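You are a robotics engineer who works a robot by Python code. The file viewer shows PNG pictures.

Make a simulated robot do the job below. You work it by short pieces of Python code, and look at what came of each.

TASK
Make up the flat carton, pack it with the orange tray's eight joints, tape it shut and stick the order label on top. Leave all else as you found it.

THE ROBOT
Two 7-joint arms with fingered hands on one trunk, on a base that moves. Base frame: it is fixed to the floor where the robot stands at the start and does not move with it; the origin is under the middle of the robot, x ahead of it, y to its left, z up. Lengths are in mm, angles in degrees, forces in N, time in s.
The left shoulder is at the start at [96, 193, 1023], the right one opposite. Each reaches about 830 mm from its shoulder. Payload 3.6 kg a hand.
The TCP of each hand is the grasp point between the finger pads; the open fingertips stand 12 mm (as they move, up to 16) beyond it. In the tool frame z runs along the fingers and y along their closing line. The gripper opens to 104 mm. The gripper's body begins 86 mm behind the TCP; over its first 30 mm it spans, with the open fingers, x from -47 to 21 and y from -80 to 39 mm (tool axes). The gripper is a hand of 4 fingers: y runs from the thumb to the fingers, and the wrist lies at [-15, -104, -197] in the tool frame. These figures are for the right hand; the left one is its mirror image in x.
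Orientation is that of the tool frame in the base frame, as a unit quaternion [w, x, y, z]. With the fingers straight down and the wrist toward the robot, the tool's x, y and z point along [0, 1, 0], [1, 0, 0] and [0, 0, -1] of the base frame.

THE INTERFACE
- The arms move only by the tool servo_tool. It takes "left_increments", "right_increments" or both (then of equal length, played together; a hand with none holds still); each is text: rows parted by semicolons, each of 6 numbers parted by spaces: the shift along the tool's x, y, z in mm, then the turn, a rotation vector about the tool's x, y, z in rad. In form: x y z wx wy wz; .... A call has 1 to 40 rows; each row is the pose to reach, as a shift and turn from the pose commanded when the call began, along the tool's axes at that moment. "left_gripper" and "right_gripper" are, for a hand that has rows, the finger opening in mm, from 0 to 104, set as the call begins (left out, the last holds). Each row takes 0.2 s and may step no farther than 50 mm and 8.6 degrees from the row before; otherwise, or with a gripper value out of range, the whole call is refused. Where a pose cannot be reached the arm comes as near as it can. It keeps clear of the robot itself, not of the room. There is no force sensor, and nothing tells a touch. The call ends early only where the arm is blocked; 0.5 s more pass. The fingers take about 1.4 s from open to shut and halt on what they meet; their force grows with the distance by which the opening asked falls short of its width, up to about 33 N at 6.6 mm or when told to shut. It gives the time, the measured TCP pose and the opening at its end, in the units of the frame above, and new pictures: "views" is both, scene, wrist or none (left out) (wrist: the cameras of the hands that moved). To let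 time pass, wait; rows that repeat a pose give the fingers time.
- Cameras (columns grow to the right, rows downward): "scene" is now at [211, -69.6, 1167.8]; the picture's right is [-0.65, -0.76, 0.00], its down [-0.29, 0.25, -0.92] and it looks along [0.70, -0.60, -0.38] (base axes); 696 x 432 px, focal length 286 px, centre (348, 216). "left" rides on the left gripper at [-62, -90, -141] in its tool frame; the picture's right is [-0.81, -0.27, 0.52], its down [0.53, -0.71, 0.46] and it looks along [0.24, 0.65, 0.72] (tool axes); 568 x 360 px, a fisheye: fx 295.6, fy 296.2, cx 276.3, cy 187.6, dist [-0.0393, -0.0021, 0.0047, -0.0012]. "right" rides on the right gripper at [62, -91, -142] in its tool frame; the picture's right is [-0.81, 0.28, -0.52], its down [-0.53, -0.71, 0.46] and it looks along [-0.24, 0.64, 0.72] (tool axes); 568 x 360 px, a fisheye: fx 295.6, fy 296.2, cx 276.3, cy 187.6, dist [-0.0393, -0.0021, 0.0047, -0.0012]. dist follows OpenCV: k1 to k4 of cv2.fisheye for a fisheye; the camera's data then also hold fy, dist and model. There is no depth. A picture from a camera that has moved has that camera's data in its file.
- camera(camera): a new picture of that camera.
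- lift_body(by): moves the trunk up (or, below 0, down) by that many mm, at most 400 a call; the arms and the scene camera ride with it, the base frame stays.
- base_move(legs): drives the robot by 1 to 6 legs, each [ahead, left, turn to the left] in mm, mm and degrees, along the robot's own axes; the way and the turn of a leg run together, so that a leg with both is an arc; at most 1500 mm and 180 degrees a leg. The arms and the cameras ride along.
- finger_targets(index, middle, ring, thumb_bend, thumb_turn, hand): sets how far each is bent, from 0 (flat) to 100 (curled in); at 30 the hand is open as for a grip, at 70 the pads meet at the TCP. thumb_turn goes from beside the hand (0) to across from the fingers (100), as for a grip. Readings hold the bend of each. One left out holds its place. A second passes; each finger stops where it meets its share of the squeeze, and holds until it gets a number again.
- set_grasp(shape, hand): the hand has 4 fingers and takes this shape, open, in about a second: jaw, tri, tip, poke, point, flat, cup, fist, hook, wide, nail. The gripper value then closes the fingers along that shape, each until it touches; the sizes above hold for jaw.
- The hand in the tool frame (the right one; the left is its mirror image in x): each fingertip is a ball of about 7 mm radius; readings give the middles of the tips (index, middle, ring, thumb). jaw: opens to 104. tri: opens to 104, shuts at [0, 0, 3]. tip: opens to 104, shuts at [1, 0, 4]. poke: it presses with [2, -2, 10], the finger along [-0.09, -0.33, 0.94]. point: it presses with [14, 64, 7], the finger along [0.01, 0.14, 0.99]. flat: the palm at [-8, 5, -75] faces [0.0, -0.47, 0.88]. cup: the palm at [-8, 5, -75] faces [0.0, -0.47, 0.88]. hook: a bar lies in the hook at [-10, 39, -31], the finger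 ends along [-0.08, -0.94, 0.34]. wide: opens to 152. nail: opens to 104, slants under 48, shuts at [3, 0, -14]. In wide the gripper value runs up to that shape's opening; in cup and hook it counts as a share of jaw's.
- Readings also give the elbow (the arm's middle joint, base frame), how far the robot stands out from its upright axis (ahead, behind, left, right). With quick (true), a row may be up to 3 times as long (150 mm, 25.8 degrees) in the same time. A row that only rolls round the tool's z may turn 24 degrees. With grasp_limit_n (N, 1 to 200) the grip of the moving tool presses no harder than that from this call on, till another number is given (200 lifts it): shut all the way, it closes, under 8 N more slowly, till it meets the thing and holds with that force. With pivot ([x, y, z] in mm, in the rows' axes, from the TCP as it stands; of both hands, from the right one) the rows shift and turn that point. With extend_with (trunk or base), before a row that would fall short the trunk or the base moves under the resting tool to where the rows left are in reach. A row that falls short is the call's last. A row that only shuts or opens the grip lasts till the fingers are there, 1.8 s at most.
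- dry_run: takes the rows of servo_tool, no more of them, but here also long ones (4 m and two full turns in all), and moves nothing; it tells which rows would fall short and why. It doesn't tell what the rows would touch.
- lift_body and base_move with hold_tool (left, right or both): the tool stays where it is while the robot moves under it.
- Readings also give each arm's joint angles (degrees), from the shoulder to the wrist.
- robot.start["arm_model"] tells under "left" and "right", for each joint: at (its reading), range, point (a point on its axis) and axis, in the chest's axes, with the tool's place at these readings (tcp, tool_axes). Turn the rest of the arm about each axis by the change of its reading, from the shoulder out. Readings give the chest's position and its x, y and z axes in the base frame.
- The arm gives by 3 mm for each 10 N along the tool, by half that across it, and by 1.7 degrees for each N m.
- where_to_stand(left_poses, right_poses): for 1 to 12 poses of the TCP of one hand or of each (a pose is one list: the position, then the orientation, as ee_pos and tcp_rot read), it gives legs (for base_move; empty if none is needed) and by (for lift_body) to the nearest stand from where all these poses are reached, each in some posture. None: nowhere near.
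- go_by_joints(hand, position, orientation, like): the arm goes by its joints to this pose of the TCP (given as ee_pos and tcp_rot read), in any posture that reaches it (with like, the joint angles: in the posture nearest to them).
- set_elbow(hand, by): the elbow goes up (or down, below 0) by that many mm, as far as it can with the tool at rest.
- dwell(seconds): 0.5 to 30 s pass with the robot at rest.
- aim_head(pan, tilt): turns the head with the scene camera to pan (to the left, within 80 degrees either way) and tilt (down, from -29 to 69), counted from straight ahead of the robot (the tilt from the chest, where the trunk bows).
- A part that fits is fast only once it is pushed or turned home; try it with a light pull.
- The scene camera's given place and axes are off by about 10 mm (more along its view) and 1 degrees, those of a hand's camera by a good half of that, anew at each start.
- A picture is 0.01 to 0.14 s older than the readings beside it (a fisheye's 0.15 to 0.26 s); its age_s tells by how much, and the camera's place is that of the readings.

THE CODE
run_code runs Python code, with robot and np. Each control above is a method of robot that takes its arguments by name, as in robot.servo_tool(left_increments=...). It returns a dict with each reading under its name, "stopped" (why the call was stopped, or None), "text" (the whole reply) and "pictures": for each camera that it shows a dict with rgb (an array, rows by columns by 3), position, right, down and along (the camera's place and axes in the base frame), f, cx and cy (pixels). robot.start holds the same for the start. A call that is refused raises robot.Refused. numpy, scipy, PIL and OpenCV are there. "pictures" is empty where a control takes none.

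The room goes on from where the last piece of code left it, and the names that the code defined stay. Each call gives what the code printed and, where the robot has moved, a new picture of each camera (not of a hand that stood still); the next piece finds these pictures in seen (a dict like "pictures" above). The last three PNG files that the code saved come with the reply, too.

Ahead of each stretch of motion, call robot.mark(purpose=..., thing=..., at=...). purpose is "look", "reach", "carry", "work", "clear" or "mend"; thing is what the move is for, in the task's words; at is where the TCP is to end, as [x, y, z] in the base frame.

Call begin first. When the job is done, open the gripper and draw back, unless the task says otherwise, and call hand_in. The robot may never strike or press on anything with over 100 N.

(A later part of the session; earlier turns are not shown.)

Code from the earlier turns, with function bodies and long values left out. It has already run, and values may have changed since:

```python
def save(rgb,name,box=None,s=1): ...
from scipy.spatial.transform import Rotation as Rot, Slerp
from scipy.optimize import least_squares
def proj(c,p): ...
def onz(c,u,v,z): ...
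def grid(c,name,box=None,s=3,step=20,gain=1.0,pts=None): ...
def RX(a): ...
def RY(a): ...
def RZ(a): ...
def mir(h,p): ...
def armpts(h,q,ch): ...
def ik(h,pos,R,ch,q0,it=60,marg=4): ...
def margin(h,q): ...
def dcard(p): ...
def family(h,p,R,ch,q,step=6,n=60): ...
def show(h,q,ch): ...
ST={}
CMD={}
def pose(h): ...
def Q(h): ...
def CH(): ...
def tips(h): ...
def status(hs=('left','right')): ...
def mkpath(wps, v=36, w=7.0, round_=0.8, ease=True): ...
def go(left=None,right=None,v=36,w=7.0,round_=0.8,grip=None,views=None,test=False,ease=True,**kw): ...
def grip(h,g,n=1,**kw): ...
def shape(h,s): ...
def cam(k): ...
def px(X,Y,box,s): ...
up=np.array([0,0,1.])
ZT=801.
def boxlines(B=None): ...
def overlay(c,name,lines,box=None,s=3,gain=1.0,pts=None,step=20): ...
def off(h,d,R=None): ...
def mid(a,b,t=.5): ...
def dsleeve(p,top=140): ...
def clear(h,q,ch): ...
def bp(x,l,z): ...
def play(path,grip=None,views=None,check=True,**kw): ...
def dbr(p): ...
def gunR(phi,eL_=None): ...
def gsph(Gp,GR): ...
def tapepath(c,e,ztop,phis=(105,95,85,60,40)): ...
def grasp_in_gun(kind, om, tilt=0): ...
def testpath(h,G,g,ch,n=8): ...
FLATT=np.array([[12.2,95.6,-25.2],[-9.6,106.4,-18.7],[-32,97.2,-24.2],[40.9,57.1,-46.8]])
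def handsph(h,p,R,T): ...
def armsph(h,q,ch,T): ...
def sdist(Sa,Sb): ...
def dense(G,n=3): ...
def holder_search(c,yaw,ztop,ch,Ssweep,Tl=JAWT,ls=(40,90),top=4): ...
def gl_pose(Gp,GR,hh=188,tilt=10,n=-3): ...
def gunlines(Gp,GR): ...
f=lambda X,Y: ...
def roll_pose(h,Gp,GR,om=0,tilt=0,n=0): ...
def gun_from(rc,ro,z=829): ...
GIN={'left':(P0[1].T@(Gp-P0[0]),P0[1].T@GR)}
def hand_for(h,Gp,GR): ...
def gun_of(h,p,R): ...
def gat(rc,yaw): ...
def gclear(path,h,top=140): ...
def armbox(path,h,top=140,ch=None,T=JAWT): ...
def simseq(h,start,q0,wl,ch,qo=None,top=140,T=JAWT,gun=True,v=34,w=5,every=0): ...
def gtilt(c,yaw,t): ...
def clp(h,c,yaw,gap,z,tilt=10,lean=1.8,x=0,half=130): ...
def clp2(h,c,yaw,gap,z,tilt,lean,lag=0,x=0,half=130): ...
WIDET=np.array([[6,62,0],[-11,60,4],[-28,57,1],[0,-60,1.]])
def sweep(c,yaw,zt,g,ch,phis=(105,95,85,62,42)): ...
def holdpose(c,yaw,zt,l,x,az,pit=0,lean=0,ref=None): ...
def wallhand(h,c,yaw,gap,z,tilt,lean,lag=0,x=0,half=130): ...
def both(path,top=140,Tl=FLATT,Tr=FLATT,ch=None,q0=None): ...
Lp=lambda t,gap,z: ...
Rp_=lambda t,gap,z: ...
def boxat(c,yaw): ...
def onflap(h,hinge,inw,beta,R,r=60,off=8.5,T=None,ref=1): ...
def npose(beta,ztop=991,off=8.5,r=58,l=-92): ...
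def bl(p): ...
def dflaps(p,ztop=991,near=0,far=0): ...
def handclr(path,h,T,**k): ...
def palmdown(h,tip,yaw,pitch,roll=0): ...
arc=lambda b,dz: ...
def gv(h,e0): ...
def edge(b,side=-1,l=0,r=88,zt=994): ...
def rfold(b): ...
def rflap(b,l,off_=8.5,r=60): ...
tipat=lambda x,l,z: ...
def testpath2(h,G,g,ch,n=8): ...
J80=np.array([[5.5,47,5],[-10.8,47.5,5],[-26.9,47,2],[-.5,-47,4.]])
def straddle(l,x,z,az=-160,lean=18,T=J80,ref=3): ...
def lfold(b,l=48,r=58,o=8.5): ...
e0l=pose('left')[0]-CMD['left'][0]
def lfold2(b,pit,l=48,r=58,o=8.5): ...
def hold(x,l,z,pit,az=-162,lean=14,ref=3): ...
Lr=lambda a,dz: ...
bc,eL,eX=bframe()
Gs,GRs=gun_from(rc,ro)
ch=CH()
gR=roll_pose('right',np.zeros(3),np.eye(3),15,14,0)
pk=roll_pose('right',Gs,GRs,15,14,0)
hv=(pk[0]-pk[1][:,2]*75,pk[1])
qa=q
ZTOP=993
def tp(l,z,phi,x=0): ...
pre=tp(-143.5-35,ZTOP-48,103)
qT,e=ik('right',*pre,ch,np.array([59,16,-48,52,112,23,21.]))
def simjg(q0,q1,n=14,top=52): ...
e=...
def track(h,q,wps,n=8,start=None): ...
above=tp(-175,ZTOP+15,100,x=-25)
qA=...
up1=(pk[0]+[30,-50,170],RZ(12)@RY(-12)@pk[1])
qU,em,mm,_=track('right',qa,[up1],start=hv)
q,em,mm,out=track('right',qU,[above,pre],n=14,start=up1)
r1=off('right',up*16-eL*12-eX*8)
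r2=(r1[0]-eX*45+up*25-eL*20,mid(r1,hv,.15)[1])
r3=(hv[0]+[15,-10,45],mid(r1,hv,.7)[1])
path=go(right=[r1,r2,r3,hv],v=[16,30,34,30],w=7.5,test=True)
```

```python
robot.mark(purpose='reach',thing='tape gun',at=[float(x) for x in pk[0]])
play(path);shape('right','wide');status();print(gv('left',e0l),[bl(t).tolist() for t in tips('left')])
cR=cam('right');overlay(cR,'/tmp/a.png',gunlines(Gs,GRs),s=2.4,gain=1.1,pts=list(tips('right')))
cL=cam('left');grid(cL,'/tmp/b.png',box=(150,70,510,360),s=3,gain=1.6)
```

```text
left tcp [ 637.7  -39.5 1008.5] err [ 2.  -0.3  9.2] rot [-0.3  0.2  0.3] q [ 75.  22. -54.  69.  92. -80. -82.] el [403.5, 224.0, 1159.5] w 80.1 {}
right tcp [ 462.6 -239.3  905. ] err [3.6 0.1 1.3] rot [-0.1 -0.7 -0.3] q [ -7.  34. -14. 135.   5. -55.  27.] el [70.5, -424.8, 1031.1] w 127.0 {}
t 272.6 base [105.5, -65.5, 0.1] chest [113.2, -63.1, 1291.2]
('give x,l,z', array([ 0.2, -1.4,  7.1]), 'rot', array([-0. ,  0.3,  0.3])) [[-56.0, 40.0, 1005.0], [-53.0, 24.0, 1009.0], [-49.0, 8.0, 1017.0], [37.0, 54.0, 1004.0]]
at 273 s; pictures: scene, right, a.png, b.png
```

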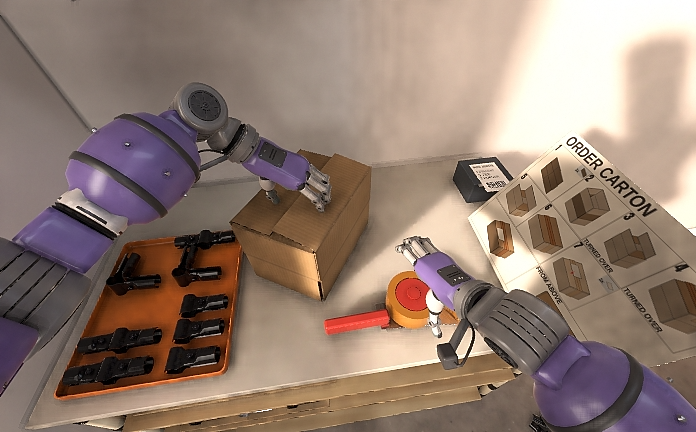

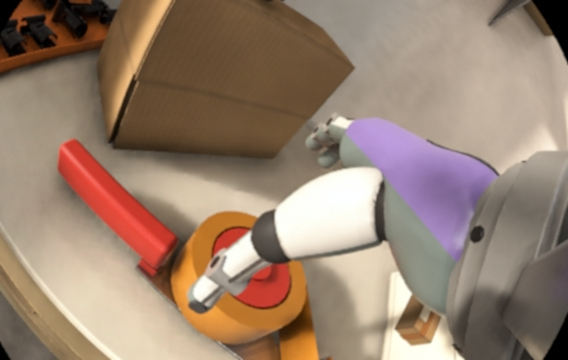

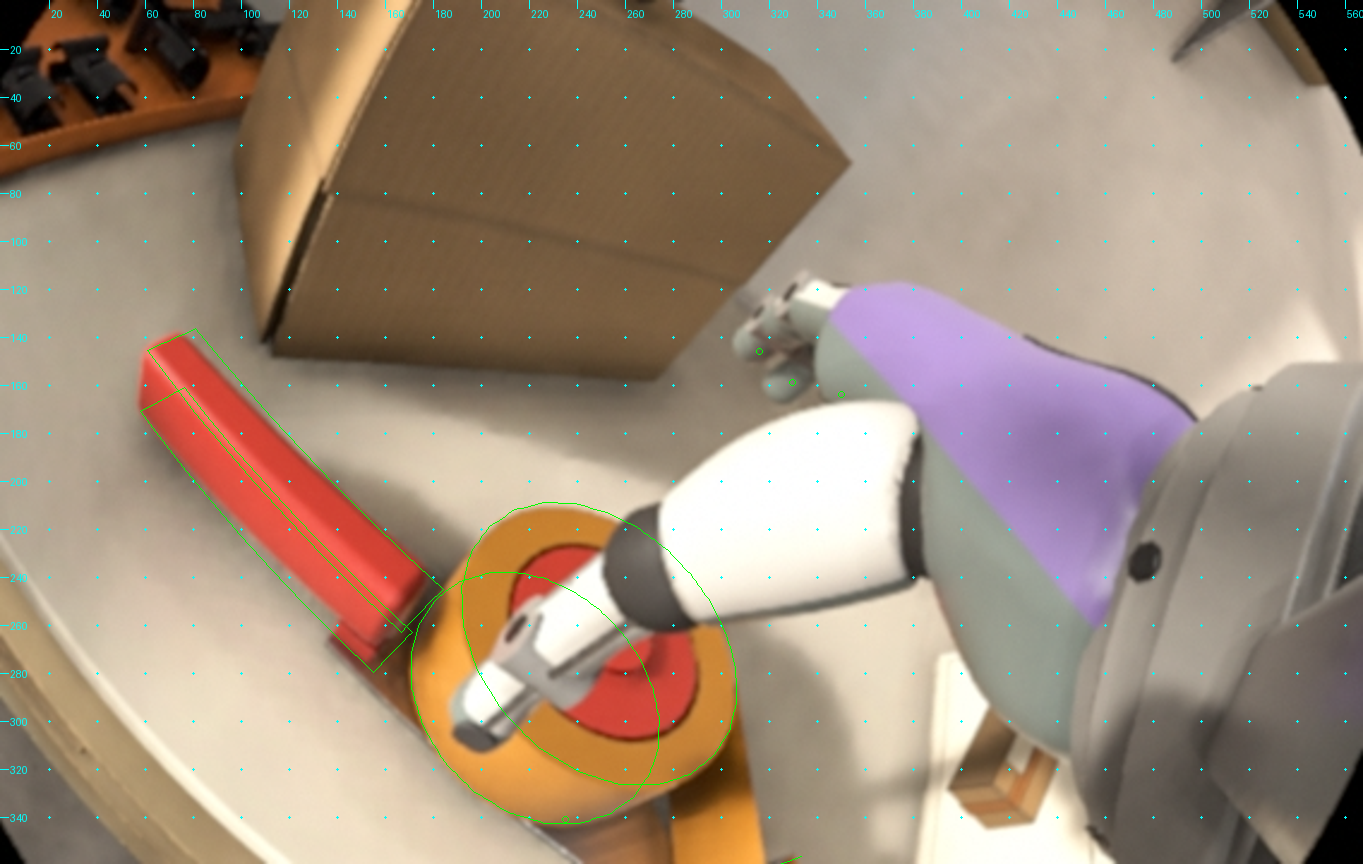

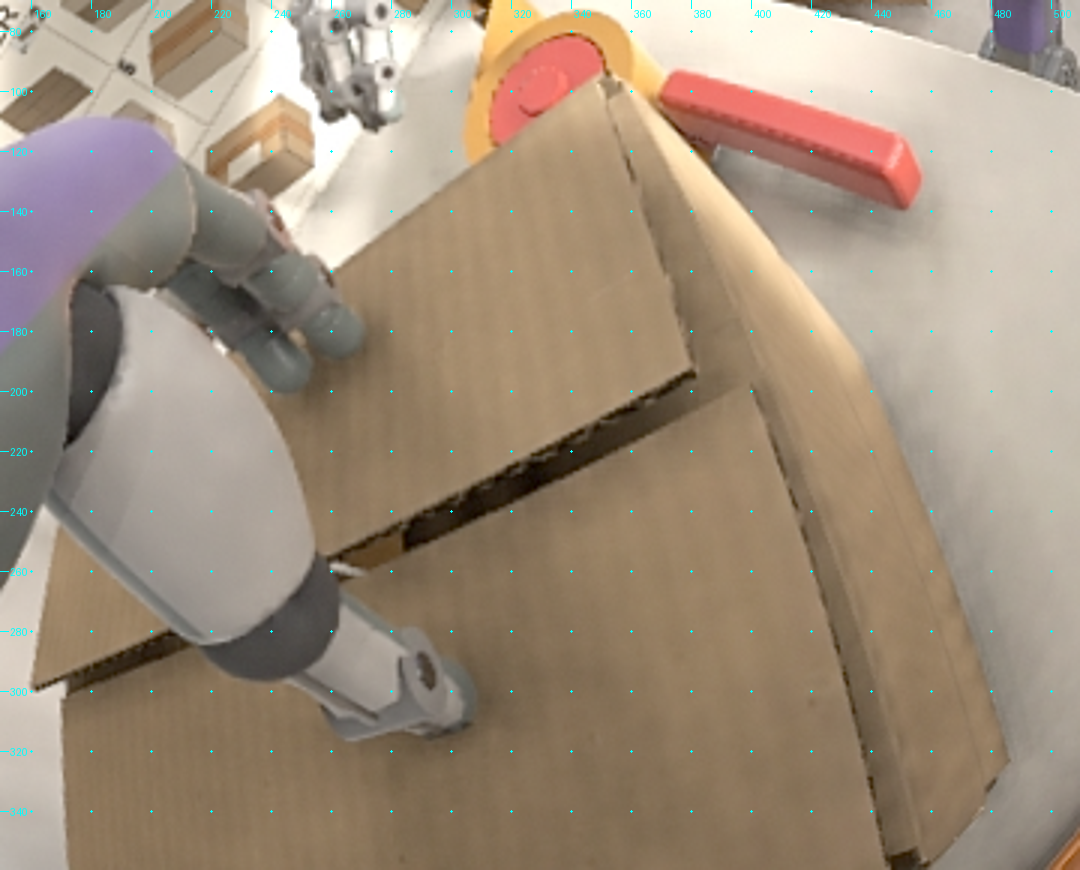

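```python
tb=CMD['left'][0]+CMD['left'][1]@mir('left',J80[3]);R2=CMD['left'][1]@RX(4);L2=(tb-R2@mir('left',J80[3])-up*0.5,R2)
pk2=(pk[0]+[-3,0,-2.5],pk[1])
go(left=[mid(CMD['left'],L2),L2],right=[(pk2[0]-pk[1][:,2]*38,pk[1]),pk2],v=[24,16],grip={'right':142});status();print(np.round(tips('right')));print(gv('left',e0l),[bl(t).tolist() for t in tips('left')])
if np.linalg.norm(pose('right')[0]-pk[0])<4:
    grip('right',0);status(('right',));print(np.round(tips('right')),ST['right_bend'],ST['right_fingertips'])
cR0=cam('right');overlay(cR0,'/tmp/a.png',gunlines(Gs,GRs),s=2.4,gain=1.1,pts=list(tips('right')))
cS=cam('scene');overlay(cS,'/tmp/b.png',gunlines(Gs,GRs),box=(215,135,500,360),s=4,pts=list(tips('right')))
```

```text
left tcp [ 635.4  -40.2 1006.8] err [-0.9 -0.4 11.1] rot [-1.1  0.3 -0.1] q [ 76.  22. -56.  71.  90. -79. -80.] el [404.0, 221.4, 1163.0] w 78.0 {}
right tcp [ 477.3 -235.7  830.8] err [3.5 0.3 2.4] rot [-0.1 -0.7 -0.3] q [ -5.  29. -17. 119.   0. -43.  26.] el [76.6, -399.1, 1016.4] w 141.5 {}
t 274.2 base [105.5, -65.5, 0.1] chest [112.8, -62.7, 1291.3]
[[ 547. -217.  860.]
 [ 552. -233.  860.]
 [ 555. -250.  864.]
 [ 399. -250.  821.]]
('give x,l,z', array([-1.6,  0.9,  9.1]), 'rot', array([-0.4,  1.1, -0.1])) [[-58.0, 41.0, 1001.0], [-54.0, 25.0, 1005.0], [-51.0, 9.0, 1013.0], [36.0, 55.0, 1006.0]]
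right tcp [ 476.8 -235.6  831.3] err [3.  0.4 2.9] rot [-0.1 -0.4 -0.2] q [ -5.  30. -17. 119.   1. -43.  26.] el [71.5, -404.8, 1018.7] w 100.4 {}
t 276.5 base [105.5, -65.5, 0.1] chest [112.8, -63.9, 1292.0]
[[ 533. -219.  846.]
 [ 536. -237.  842.]
 [ 537. -252.  846.]
 [ 423. -245.  816.]] [32.0, 30.0, 32.0, 37.0, 97.0] [[5.9, 60.4, 0.6], [-12.6, 58.9, 4.0], [-27.5, 57.8, 0.1], [0.6, -57.2, 1.3]]
at 277 s; pictures: scene, right, left, a.png, b.png
```

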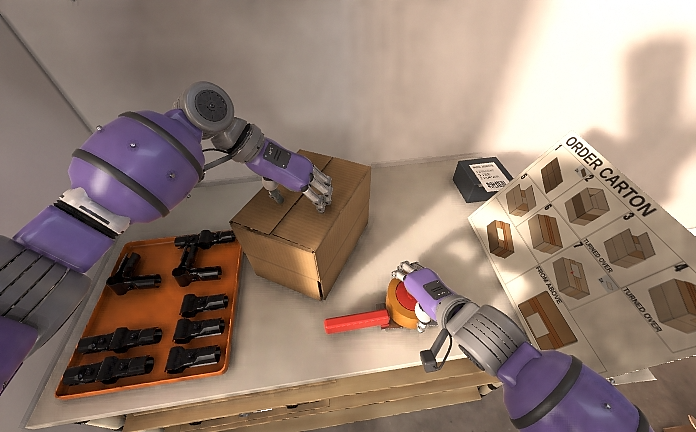

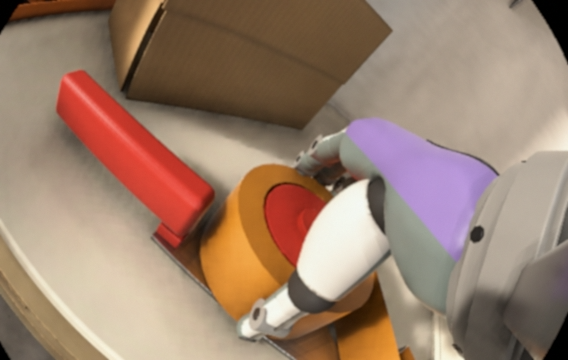

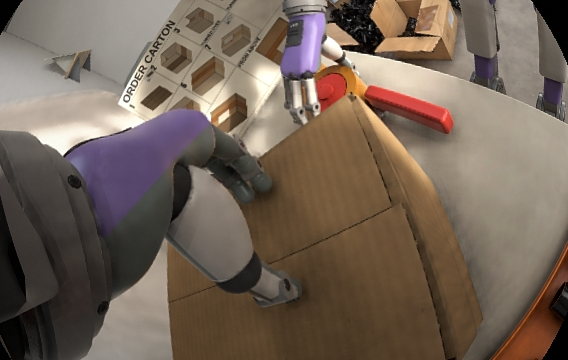

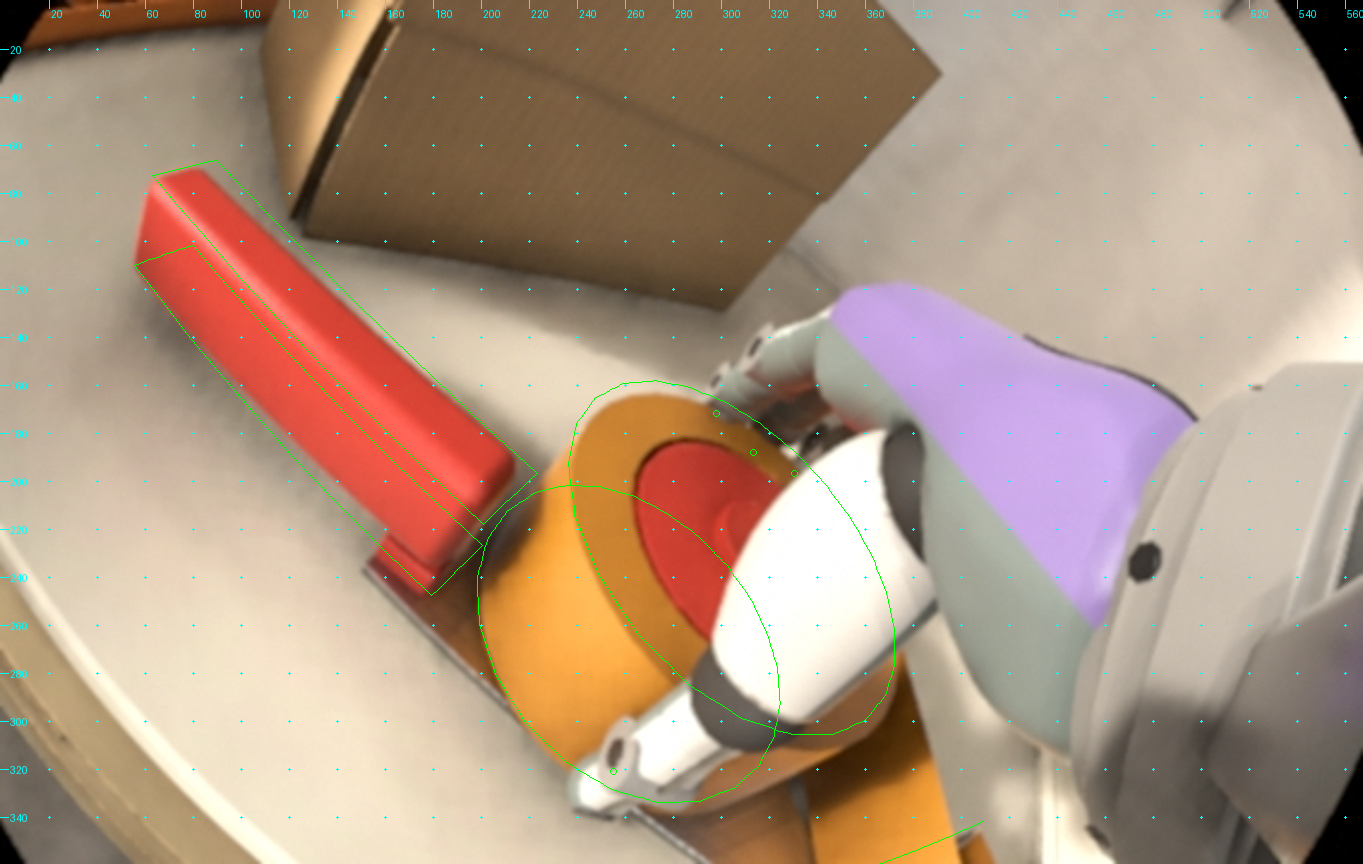

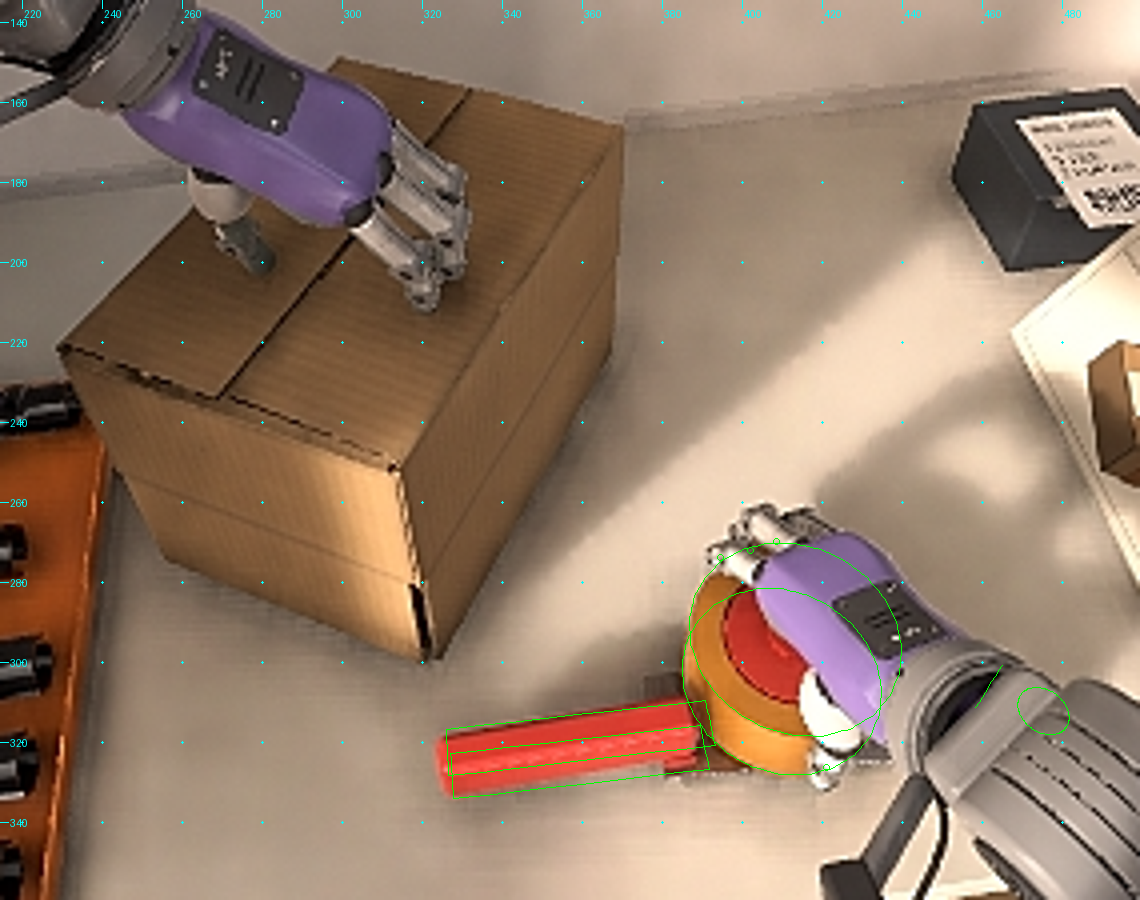

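```python
P0=pose('right');GIN['right']=(P0[1].T@(Gs+[-1,-1,0]-P0[0]),P0[1].T@GRs)
def gclear2(path,ztop=ZTOP,Tl=J80,verbose=False):
    W={};Sl=armsph('left',Q('left'),CH(),Tl);q=Q('right');ql=Q('left')
    for i,(p,R) in enumerate(path['right']):
        q,e=ik('right',p,R,CH(),q,it=20,marg=1);Gg=gsph(*gun_of('right',p,R));A=armsph('right',q,CH(),WIDET)
        if 'left' in path: ql,e=ik('left',*path['left'][i],CH(),ql,it=20,marg=1);Sl=armsph('left',ql,CH(),Tl)
        d=dict(gbox=min(dflaps(c,ztop=ztop-2,near=90,far=90)-r for c,r,n_ in Gg),gcard=min(dcard(c)-r for c,r,n_ in Gg),gtab=min(c[2]-r-ZT for c,r,n_ in Gg),gwall=min(972+.028*c[1]-c[0]-r for c,r,n_ in Gg+A),gleft=sdist(Gg,Sl)[0],aleft=sdist(A,Sl)[0],abox=min(dflaps(c,ztop=ztop-2,near=90,far=90)-r for c,r,n_ in A))
        for k,v in d.items():
            if v<W.get(k,(999,))[0]: W[k]=(round(v),i)
    return W
pre=tp(-143.5-28,ZTOP-48,101)
w1=off('right',[0,-5,60]);w2=(CMD['right'][0]+[70,-55,170],RZ(14)@RY(-18)@CMD['right'][1])
w3=tp(-190,ZTOP+22,92,x=-120);w3=(w3[0],mid(w2,w3,.75)[1]);w4=tp(-180,ZTOP-20,100,x=-25)
path=go(right=[w1,w2,w3,w4,pre],v=34,w=6,test=True);print(gclear2(path))
```

```text
pred right 26 rows err 0.4 marg 13 q [ 64.  10. -39.  34.  66.  17.  57.] {}
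dry: every row is in reach
right fingertips at the last pose, as now bent (base frame): [[920.0, -248.0, 1064.0], [922.0, -247.0, 1046.0], [920.0, -248.0, 1030.0], [845.0, -157.0, 1051.0]]
{'gbox': (27, 25), 'gcard': (104, 0), 'gtab': (-1, 0), 'gwall': (35, 25), 'gleft': (48, 10), 'aleft': (92, 25), 'abox': (3, 25)}
at 277 s; pictures: scene
```

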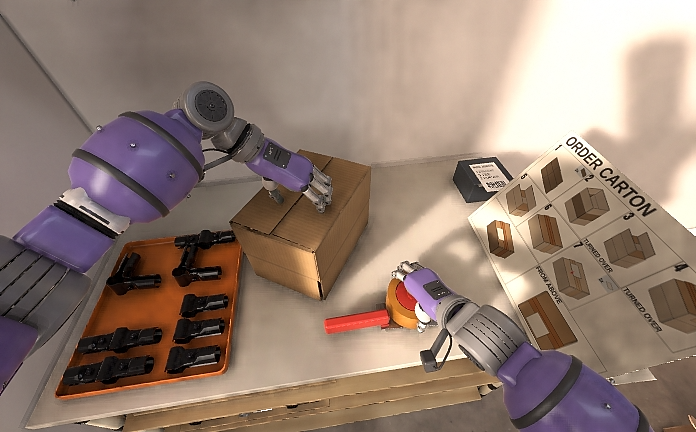

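```python
q=np.array([64,10,-39,34,66,17,57.]);Sl=armsph('left',Q('left'),ch,J80)
for l,z,phi in [(-171.5,-48,101),(-143.5,-48,101),(-143.5,-48,108),(-143.5,-48,115),(-143.5,-20,101),(-143.5,0,98),(-130,12,95),(-100,12,92),(-60,12,90),(0,12,85),(130,12,62),(143.5,0,55),(143.5,-52,42)]:
    p,R=tp(l,ZTOP+z,phi);q,e=ik('right',p,R,ch,q);A=armsph('right',q,ch,WIDET);Gg=gsph(*gun_of('right',p,R))
    ds=sorted((round(dflaps(c,ztop=991,near=90,far=90)-r),n,bl(c).tolist()) for c,r,n in A)
    print(l,z,phi,round(e),np.round(q),ds[:2],'left',sdist(A+Gg,Sl))
```

```text
-171.5 -48 101 0 [ 64.  10. -38.  35.  67.  17.  57.] [(3, 'wrist', [-133.0, -139.0, 1028.0]), (25, 'fore', [-168.0, -97.0, 1025.0])] left (93, 'fore', 'fing')
-143.5 -48 101 0 [ 54.   7. -22.  49.  74.  10.  33.] [(2, 'wrist', [-133.0, -111.0, 1028.0]), (6, 'palm', [-100.0, -158.0, 1033.0])] left (75, 'fore', 'fing')
-143.5 -48 108 0 [55. -2.  2. 47. 73. -3. 16.] [(4, 'wrist', [-133.0, -122.0, 1031.0]), (11, 'palm', [-100.0, -168.0, 1030.0])] left (83, 'fore', 'fing')
-143.5 -48 115 0 [ 59.  -9.  23.  44.  49. -13.  23.] [(5, 'wrist', [-133.0, -132.0, 1033.0]), (16, 'palm', [-100.0, -178.0, 1026.0])] left (89, 'fore', 'fing')
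-143.5 -20 101 0 [52. -5.  6. 56. 67. -5. 13.] [(23, 'wrist', [-133.0, -111.0, 1056.0]), (31, 'palm', [-100.0, -157.0, 1061.0])] left (79, 'fore', 'fing')
-143.5 0 98 0 [51. -8.  9. 60. 62. -8. 12.] [(39, 'wrist', [-133.0, -107.0, 1074.0]), (49, 'palm', [-100.0, -153.0, 1081.0])] left (79, 'fore', 'fing')
-130 12 95 0 [ 49. -11.  11.  67.  57. -10.  12.] [(48, 'wrist', [-133.0, -89.0, 1084.0]), (55, 'fore', [-168.0, -48.0, 1077.0])] left (71, 'fore', 'fing')
-100 12 92 0 [ 43. -14.   9.  75.  56. -10.  11.] [(46, 'wrist', [-133.0, -55.0, 1082.0]), (52, 'fore', [-168.0, -14.0, 1072.0])] left (54, 'wrist', 'fing')
-60 12 90 0 [ 36. -19.   8.  84.  52. -10.   9.] [(44, 'wrist', [-133.0, -12.0, 1080.0]), (50, 'fore', [-168.0, 29.0, 1069.0])] left (31, 'wrist', 'fing')
0 12 85 0 [ 25. -19.  -2.  94.  52.  -4.   8.] [(40, 'wrist', [-133.0, 54.0, 1075.0]), (44, 'fore', [-168.0, 94.0, 1061.0])] left (1, 'fing', 'palm')
130 12 62 0 [ 13.  -2. -36. 103.  46.  28.   3.] [(51, 'wrist', [-133.0, 207.0, 1049.0]), (57, 'palm', [-100.0, 174.0, 1082.0])] left (-26, 'gun', 'palm')
143.5 0 55 0 [ 15.   1. -42.  99.  40.  36.   4.] [(55, 'palm', [-100.0, 197.0, 1064.0]), (56, 'wrist', [-133.0, 225.0, 1027.0])] left (0, 'gun', 'palm')
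143.5 -52 42 0 [ 20.   5. -50.  83.  30.  55.   9.] [(39, 'palm', [-100.0, 211.0, 998.0]), (40, 'palm', [-89.0, 192.0, 1038.0])] left (2, 'gun', 'fore')
at 277 s; pictures: none, as the robot has not moved
```

```python
pre=tp(-143.5-26,ZTOP-44,107)
path=mkpath({'right':[w1,w2,w3,w4,pre]},34,6)
robot.mark(purpose='carry',thing='tape gun',at=[float(x) for x in pre[0]])
play(path);status()
cR=cam('right');cS=cam('scene');cL=cam('left');Gp_,GR_=gun_of('right',*pose('right'))
overlay(cR,'/tmp/a.png',gunlines(Gp_,GR_)+boxlines(),s=2.4,gain=1.2)
overlay(cS,'/tmp/b.png',gunlines(Gp_,GR_),box=(260,0,460,220),s=5,gain=1.2)
overlay(cL,'/tmp/c.png',gunlines(Gp_,GR_),box=(0,100,260,360),s=4,gain=1.5)
```

```text
left tcp [ 635.7  -41.6 1007.7] err [-0.6 -1.8 12. ] rot [-0.9  0.3 -0. ] q [ 76.  22. -56.  71.  90. -79. -80.] el [404.0, 221.4, 1163.0] w 75.6 {}
right tcp [ 887.2 -207.1 1050.8] err [1.8 0.1 5.7] rot [-0.  -0.3 -0.2] q [ 64.   8. -31.  34.  70.  10.  52.] el [391.0, -289.6, 1111.1] w 100.5 {}
t 282.3 base [105.5, -65.5, 0.1] chest [112.3, -64.0, 1291.2]
at 282 s; pictures: scene, right, a.png, b.png, c.png
```

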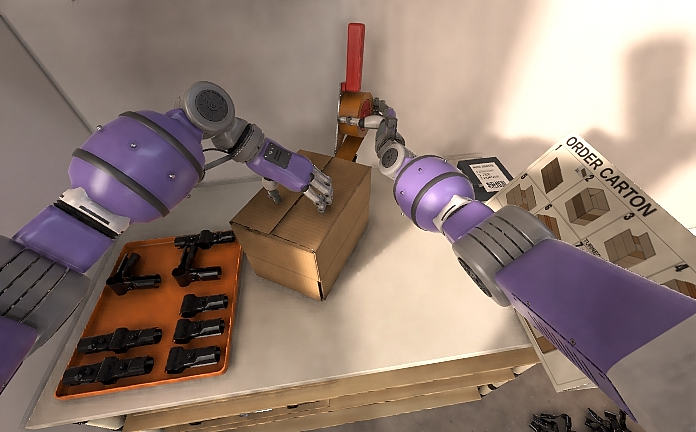

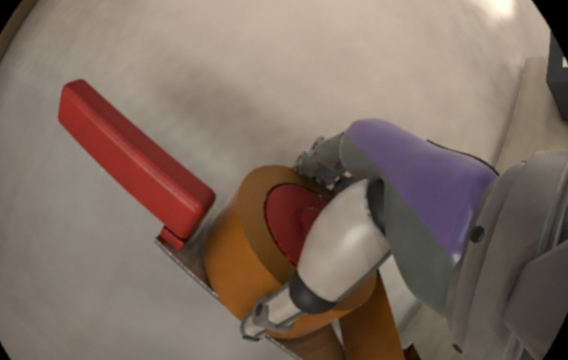

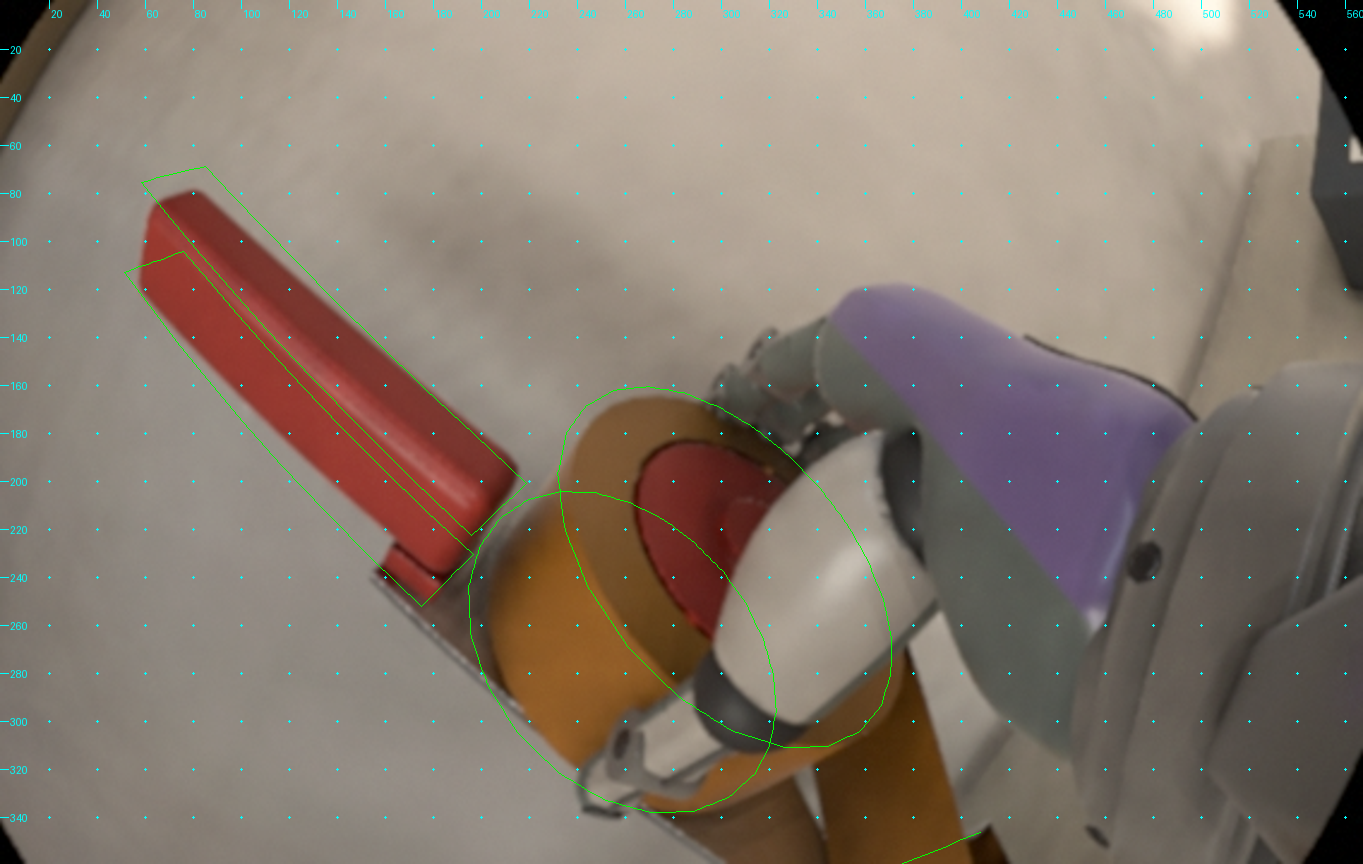

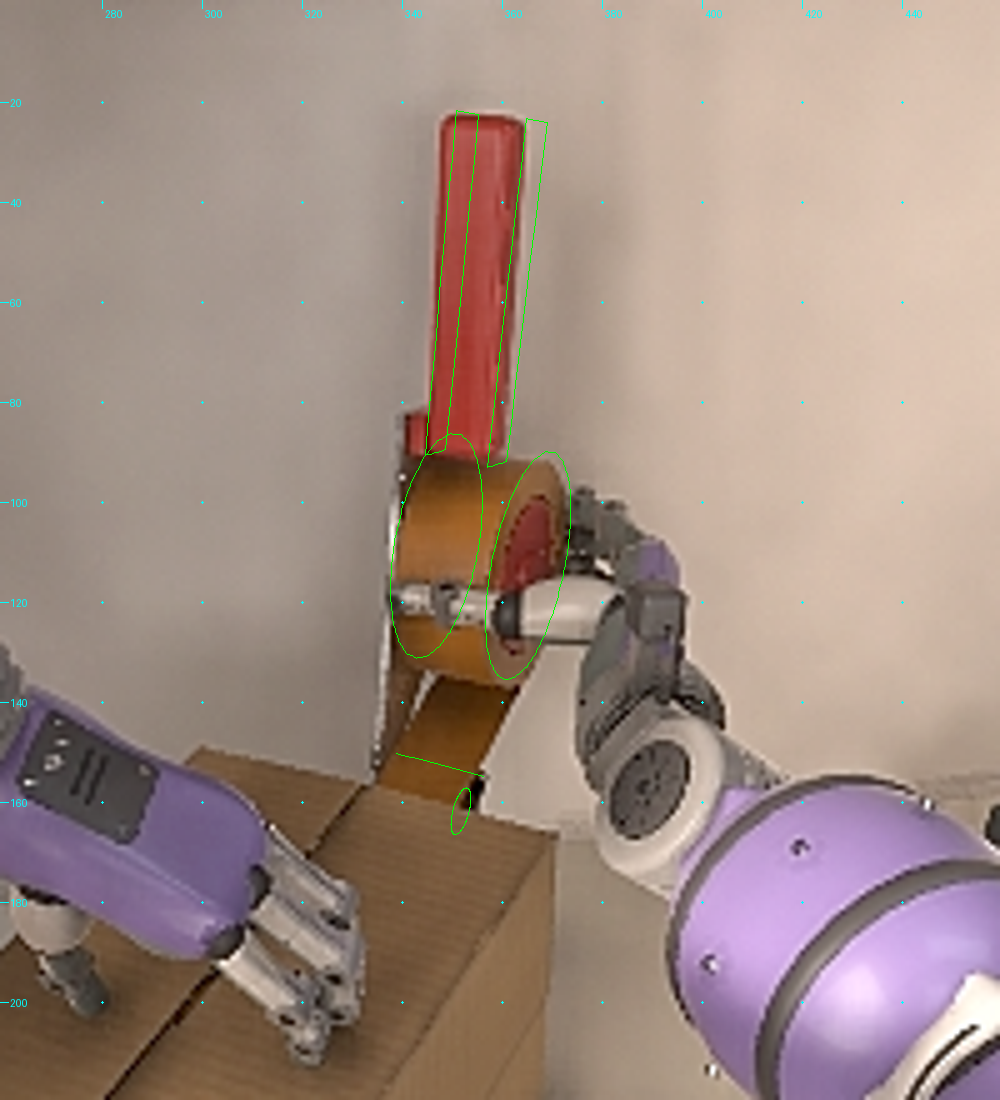

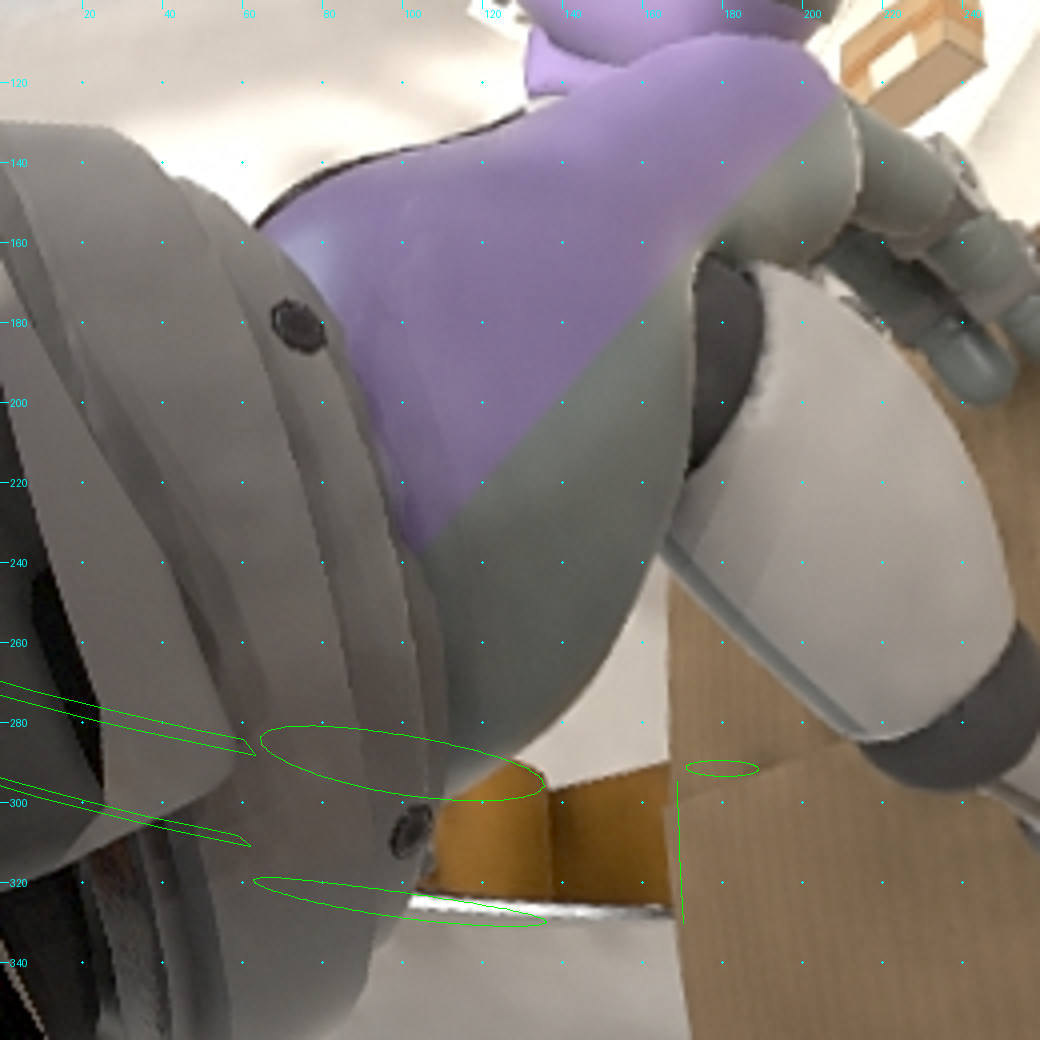

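```python
f24=lambda X,Y:np.array([X/2.4-.5,Y/2.4-.5])
feat={'h1':((153,180),(153,205),844),'h2':((200,169),(198,191),844),'h3':((135,262),(139,289),814),'pl':((363,570),(374,578),803),'h4':((514,462),(517,468),843),'hubL':((635,495),(638,497),854),'hubT':((686,439),(690,440),854)}
Mf={k:GRs.T@(onz(cR0,*f24(*v[0]),v[2])-(Gs+[-1,-1,0])) for k,v in feat.items()};print({k:np.round(v).tolist() for k,v in Mf.items()})
def resg(x):
    R=GR_@Rot.from_rotvec(x[3:]).as_matrix();c=Gp_+GR_@[54,110,0]+x[:3];P=lambda m:c+R@(np.array(m,float)-[54,110,0]);r=[]
    for k,v in feat.items(): r+=list(proj(cR,P(Mf[k]))-f24(*v[1]))
    r+=list((proj(cS,P((54,110,25)))-np.array(px(528,575,(260,0),5)))*.7)
    r+=list((proj(cS,P((16.5,293,0)))-np.array(px(483,119,(260,0),5)))*.7)
    return np.r_[r,x[:3]*.3]
s=least_squares(resg,np.zeros(6));print(np.round(s.x[:3],1),np.round(np.degrees(s.x[3:]),1),np.round(s.fun,1))
GRn=GR_@Rot.from_rotvec(s.x[3:]).as_matrix();Gpn=Gp_+GR_@[54,110,0]+s.x[:3]-GRn@[54,110,0]
print(bl(Gp_),bl(Gpn))
overlay(cS,'/tmp/b.png',gunlines(Gpn,GRn),box=(300,0,420,200),s=6,gain=1.3)
overlay(cR,'/tmp/a.png',gunlines(Gpn,GRn),s=2.4,gain=1.5)
```

```text
{'h1': [6.0, 292.0, 15.0], 'h2': [22.0, 292.0, 15.0], 'h3': [7.0, 294.0, -15.0], 'pl': [5.0, 180.0, -26.0], 'h4': [29.0, 168.0, 14.0], 'hubL': [36.0, 142.0, 25.0], 'hubT': [69.0, 141.0, 25.0]}
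[ 1.1 -3.4 -4. ] [-2.4 -0.9  0. ] [-0.2  0.3  0.3  0.7  0.2 -1.1 -0.3  0.9 -0.   0.2 -0.1 -0.1 -0.3 -0.4  1.1 -0.3  1.   0.4  0.3 -1.  -1.2]
[   2. -171.  954.] [  -4. -174.  950.]
at 282 s; pictures: b.png, a.png
```

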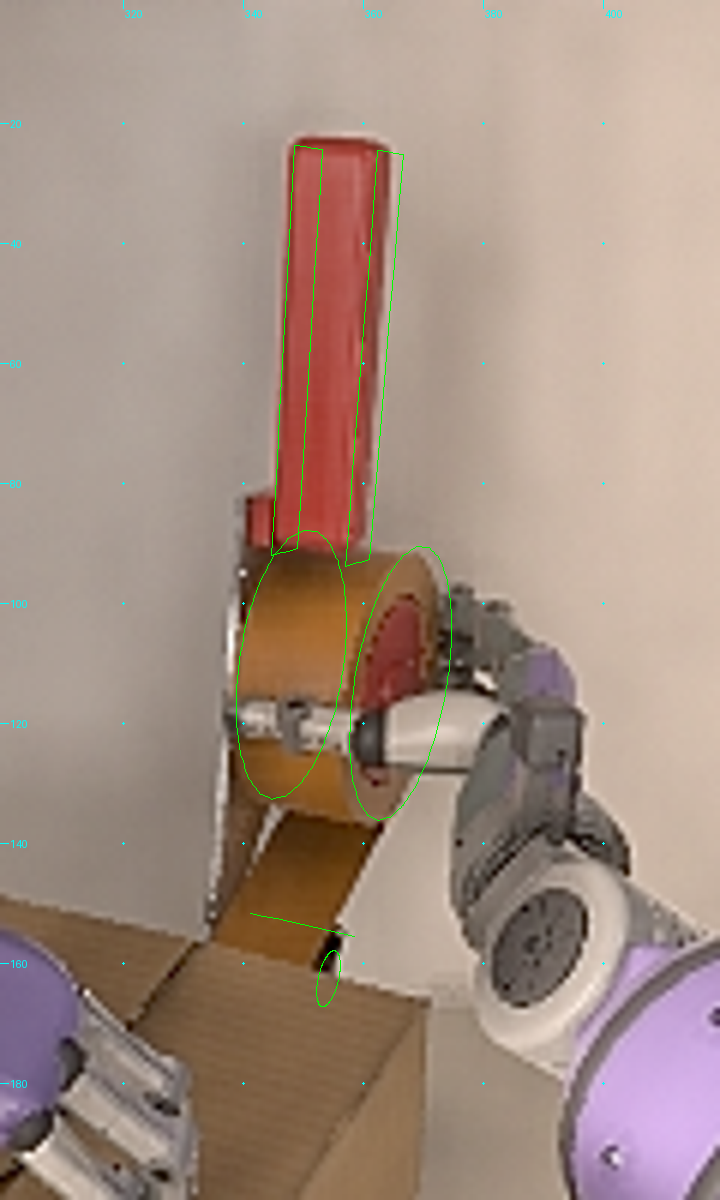

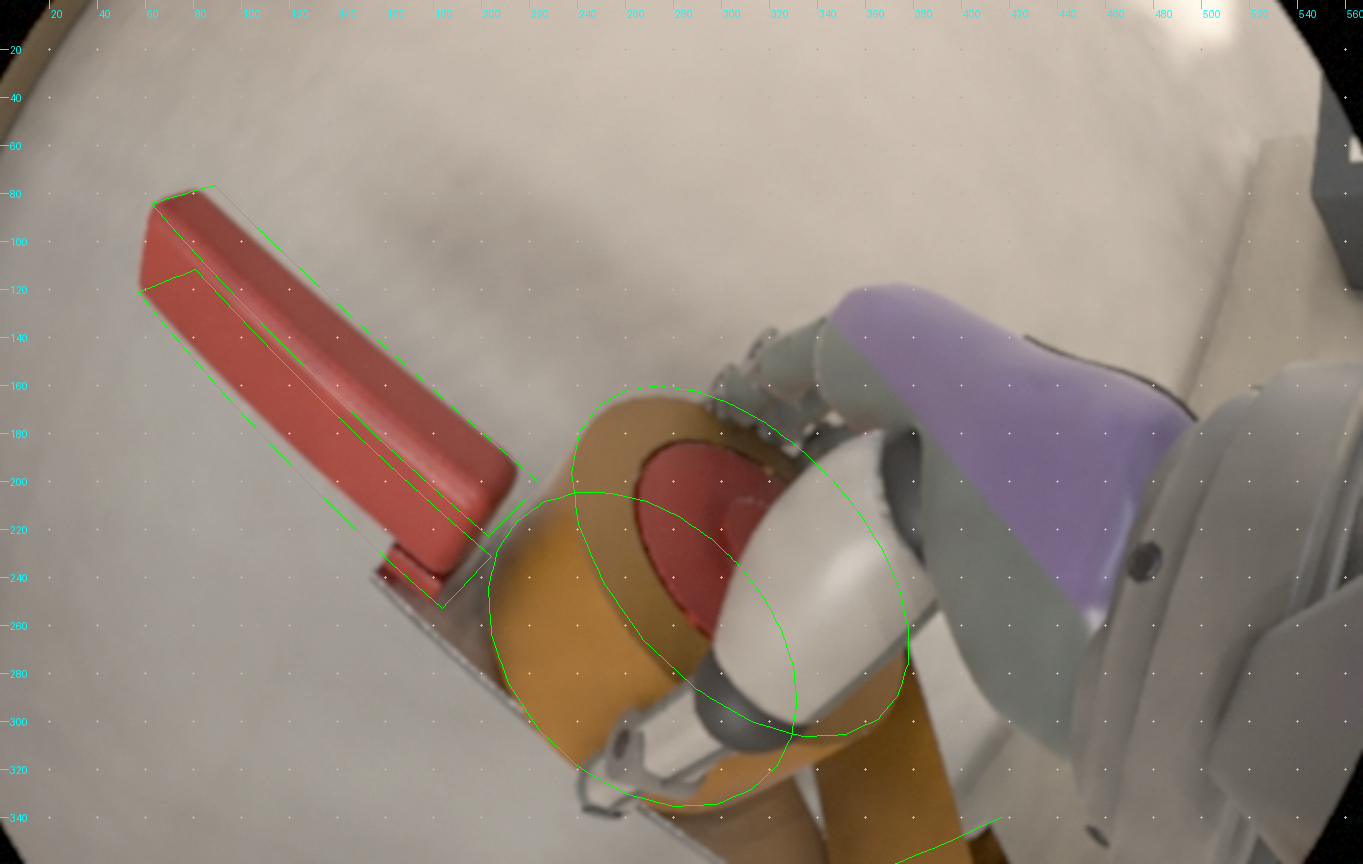

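```python
Pn=pose('right');GIN['right']=(Pn[1].T@(Gpn+eX*1.5-Pn[0]),Pn[1].T@GRn)
eR=Pn[0]-CMD['right'][0]
def tpc(l,z,phi,x=0): p,R=tp(l,z,phi,x);return p-eR,R
def gstat():
    Gp_,GR_=gun_of('right',*pose('right'));H=GR_[:,1];print('roller',np.round([(Gp_-bp(0,0,0))@eX,(Gp_-bp(0,0,0))@eL,Gp_[2]],1),'phi',round(np.degrees(np.arctan2(H[2],H@eL)),1),gv('right',eR),'q',np.round(Q('right')),'w',ST['right_grip_width']);return Gp_,GR_
robot.mark(purpose='work',thing='tape on the carton bottom',at=[float(x) for x in tp(143,ZTOP-50,42)[0]])
go(right=[tpc(-152,ZTOP-48,106),tpc(-140,ZTOP-48,106)],v=[12,6],round_=.3);Gp_,GR_=gstat();print(gv('left',e0l))
cR1=cam('right');cS=cam('scene');cL=cam('left')
save((255*((cR['rgb'].astype(float)+cR1['rgb'])/510)**(1/1.5)).astype(np.uint8),'/tmp/a.png',s=2)
overlay(cS,'/tmp/b.png',gunlines(Gp_,GR_),box=(215,0,420,310),s=3.5,gain=1.3)
```

```text
roller [  -1. -144.  945.] phi 104.9 ('give x,l,z', array([-1.7, -1.9,  1.6]), 'rot', array([-1.1, -0.1, -0.4])) q [ 54.   5. -18.  48.  72.   8.  36.] w 101.1
('give x,l,z', array([-2.7, -0.4, 10. ]), 'rot', array([-0.2,  1. , -0. ]))
at 284 s; pictures: scene, right, a.png, b.png
```

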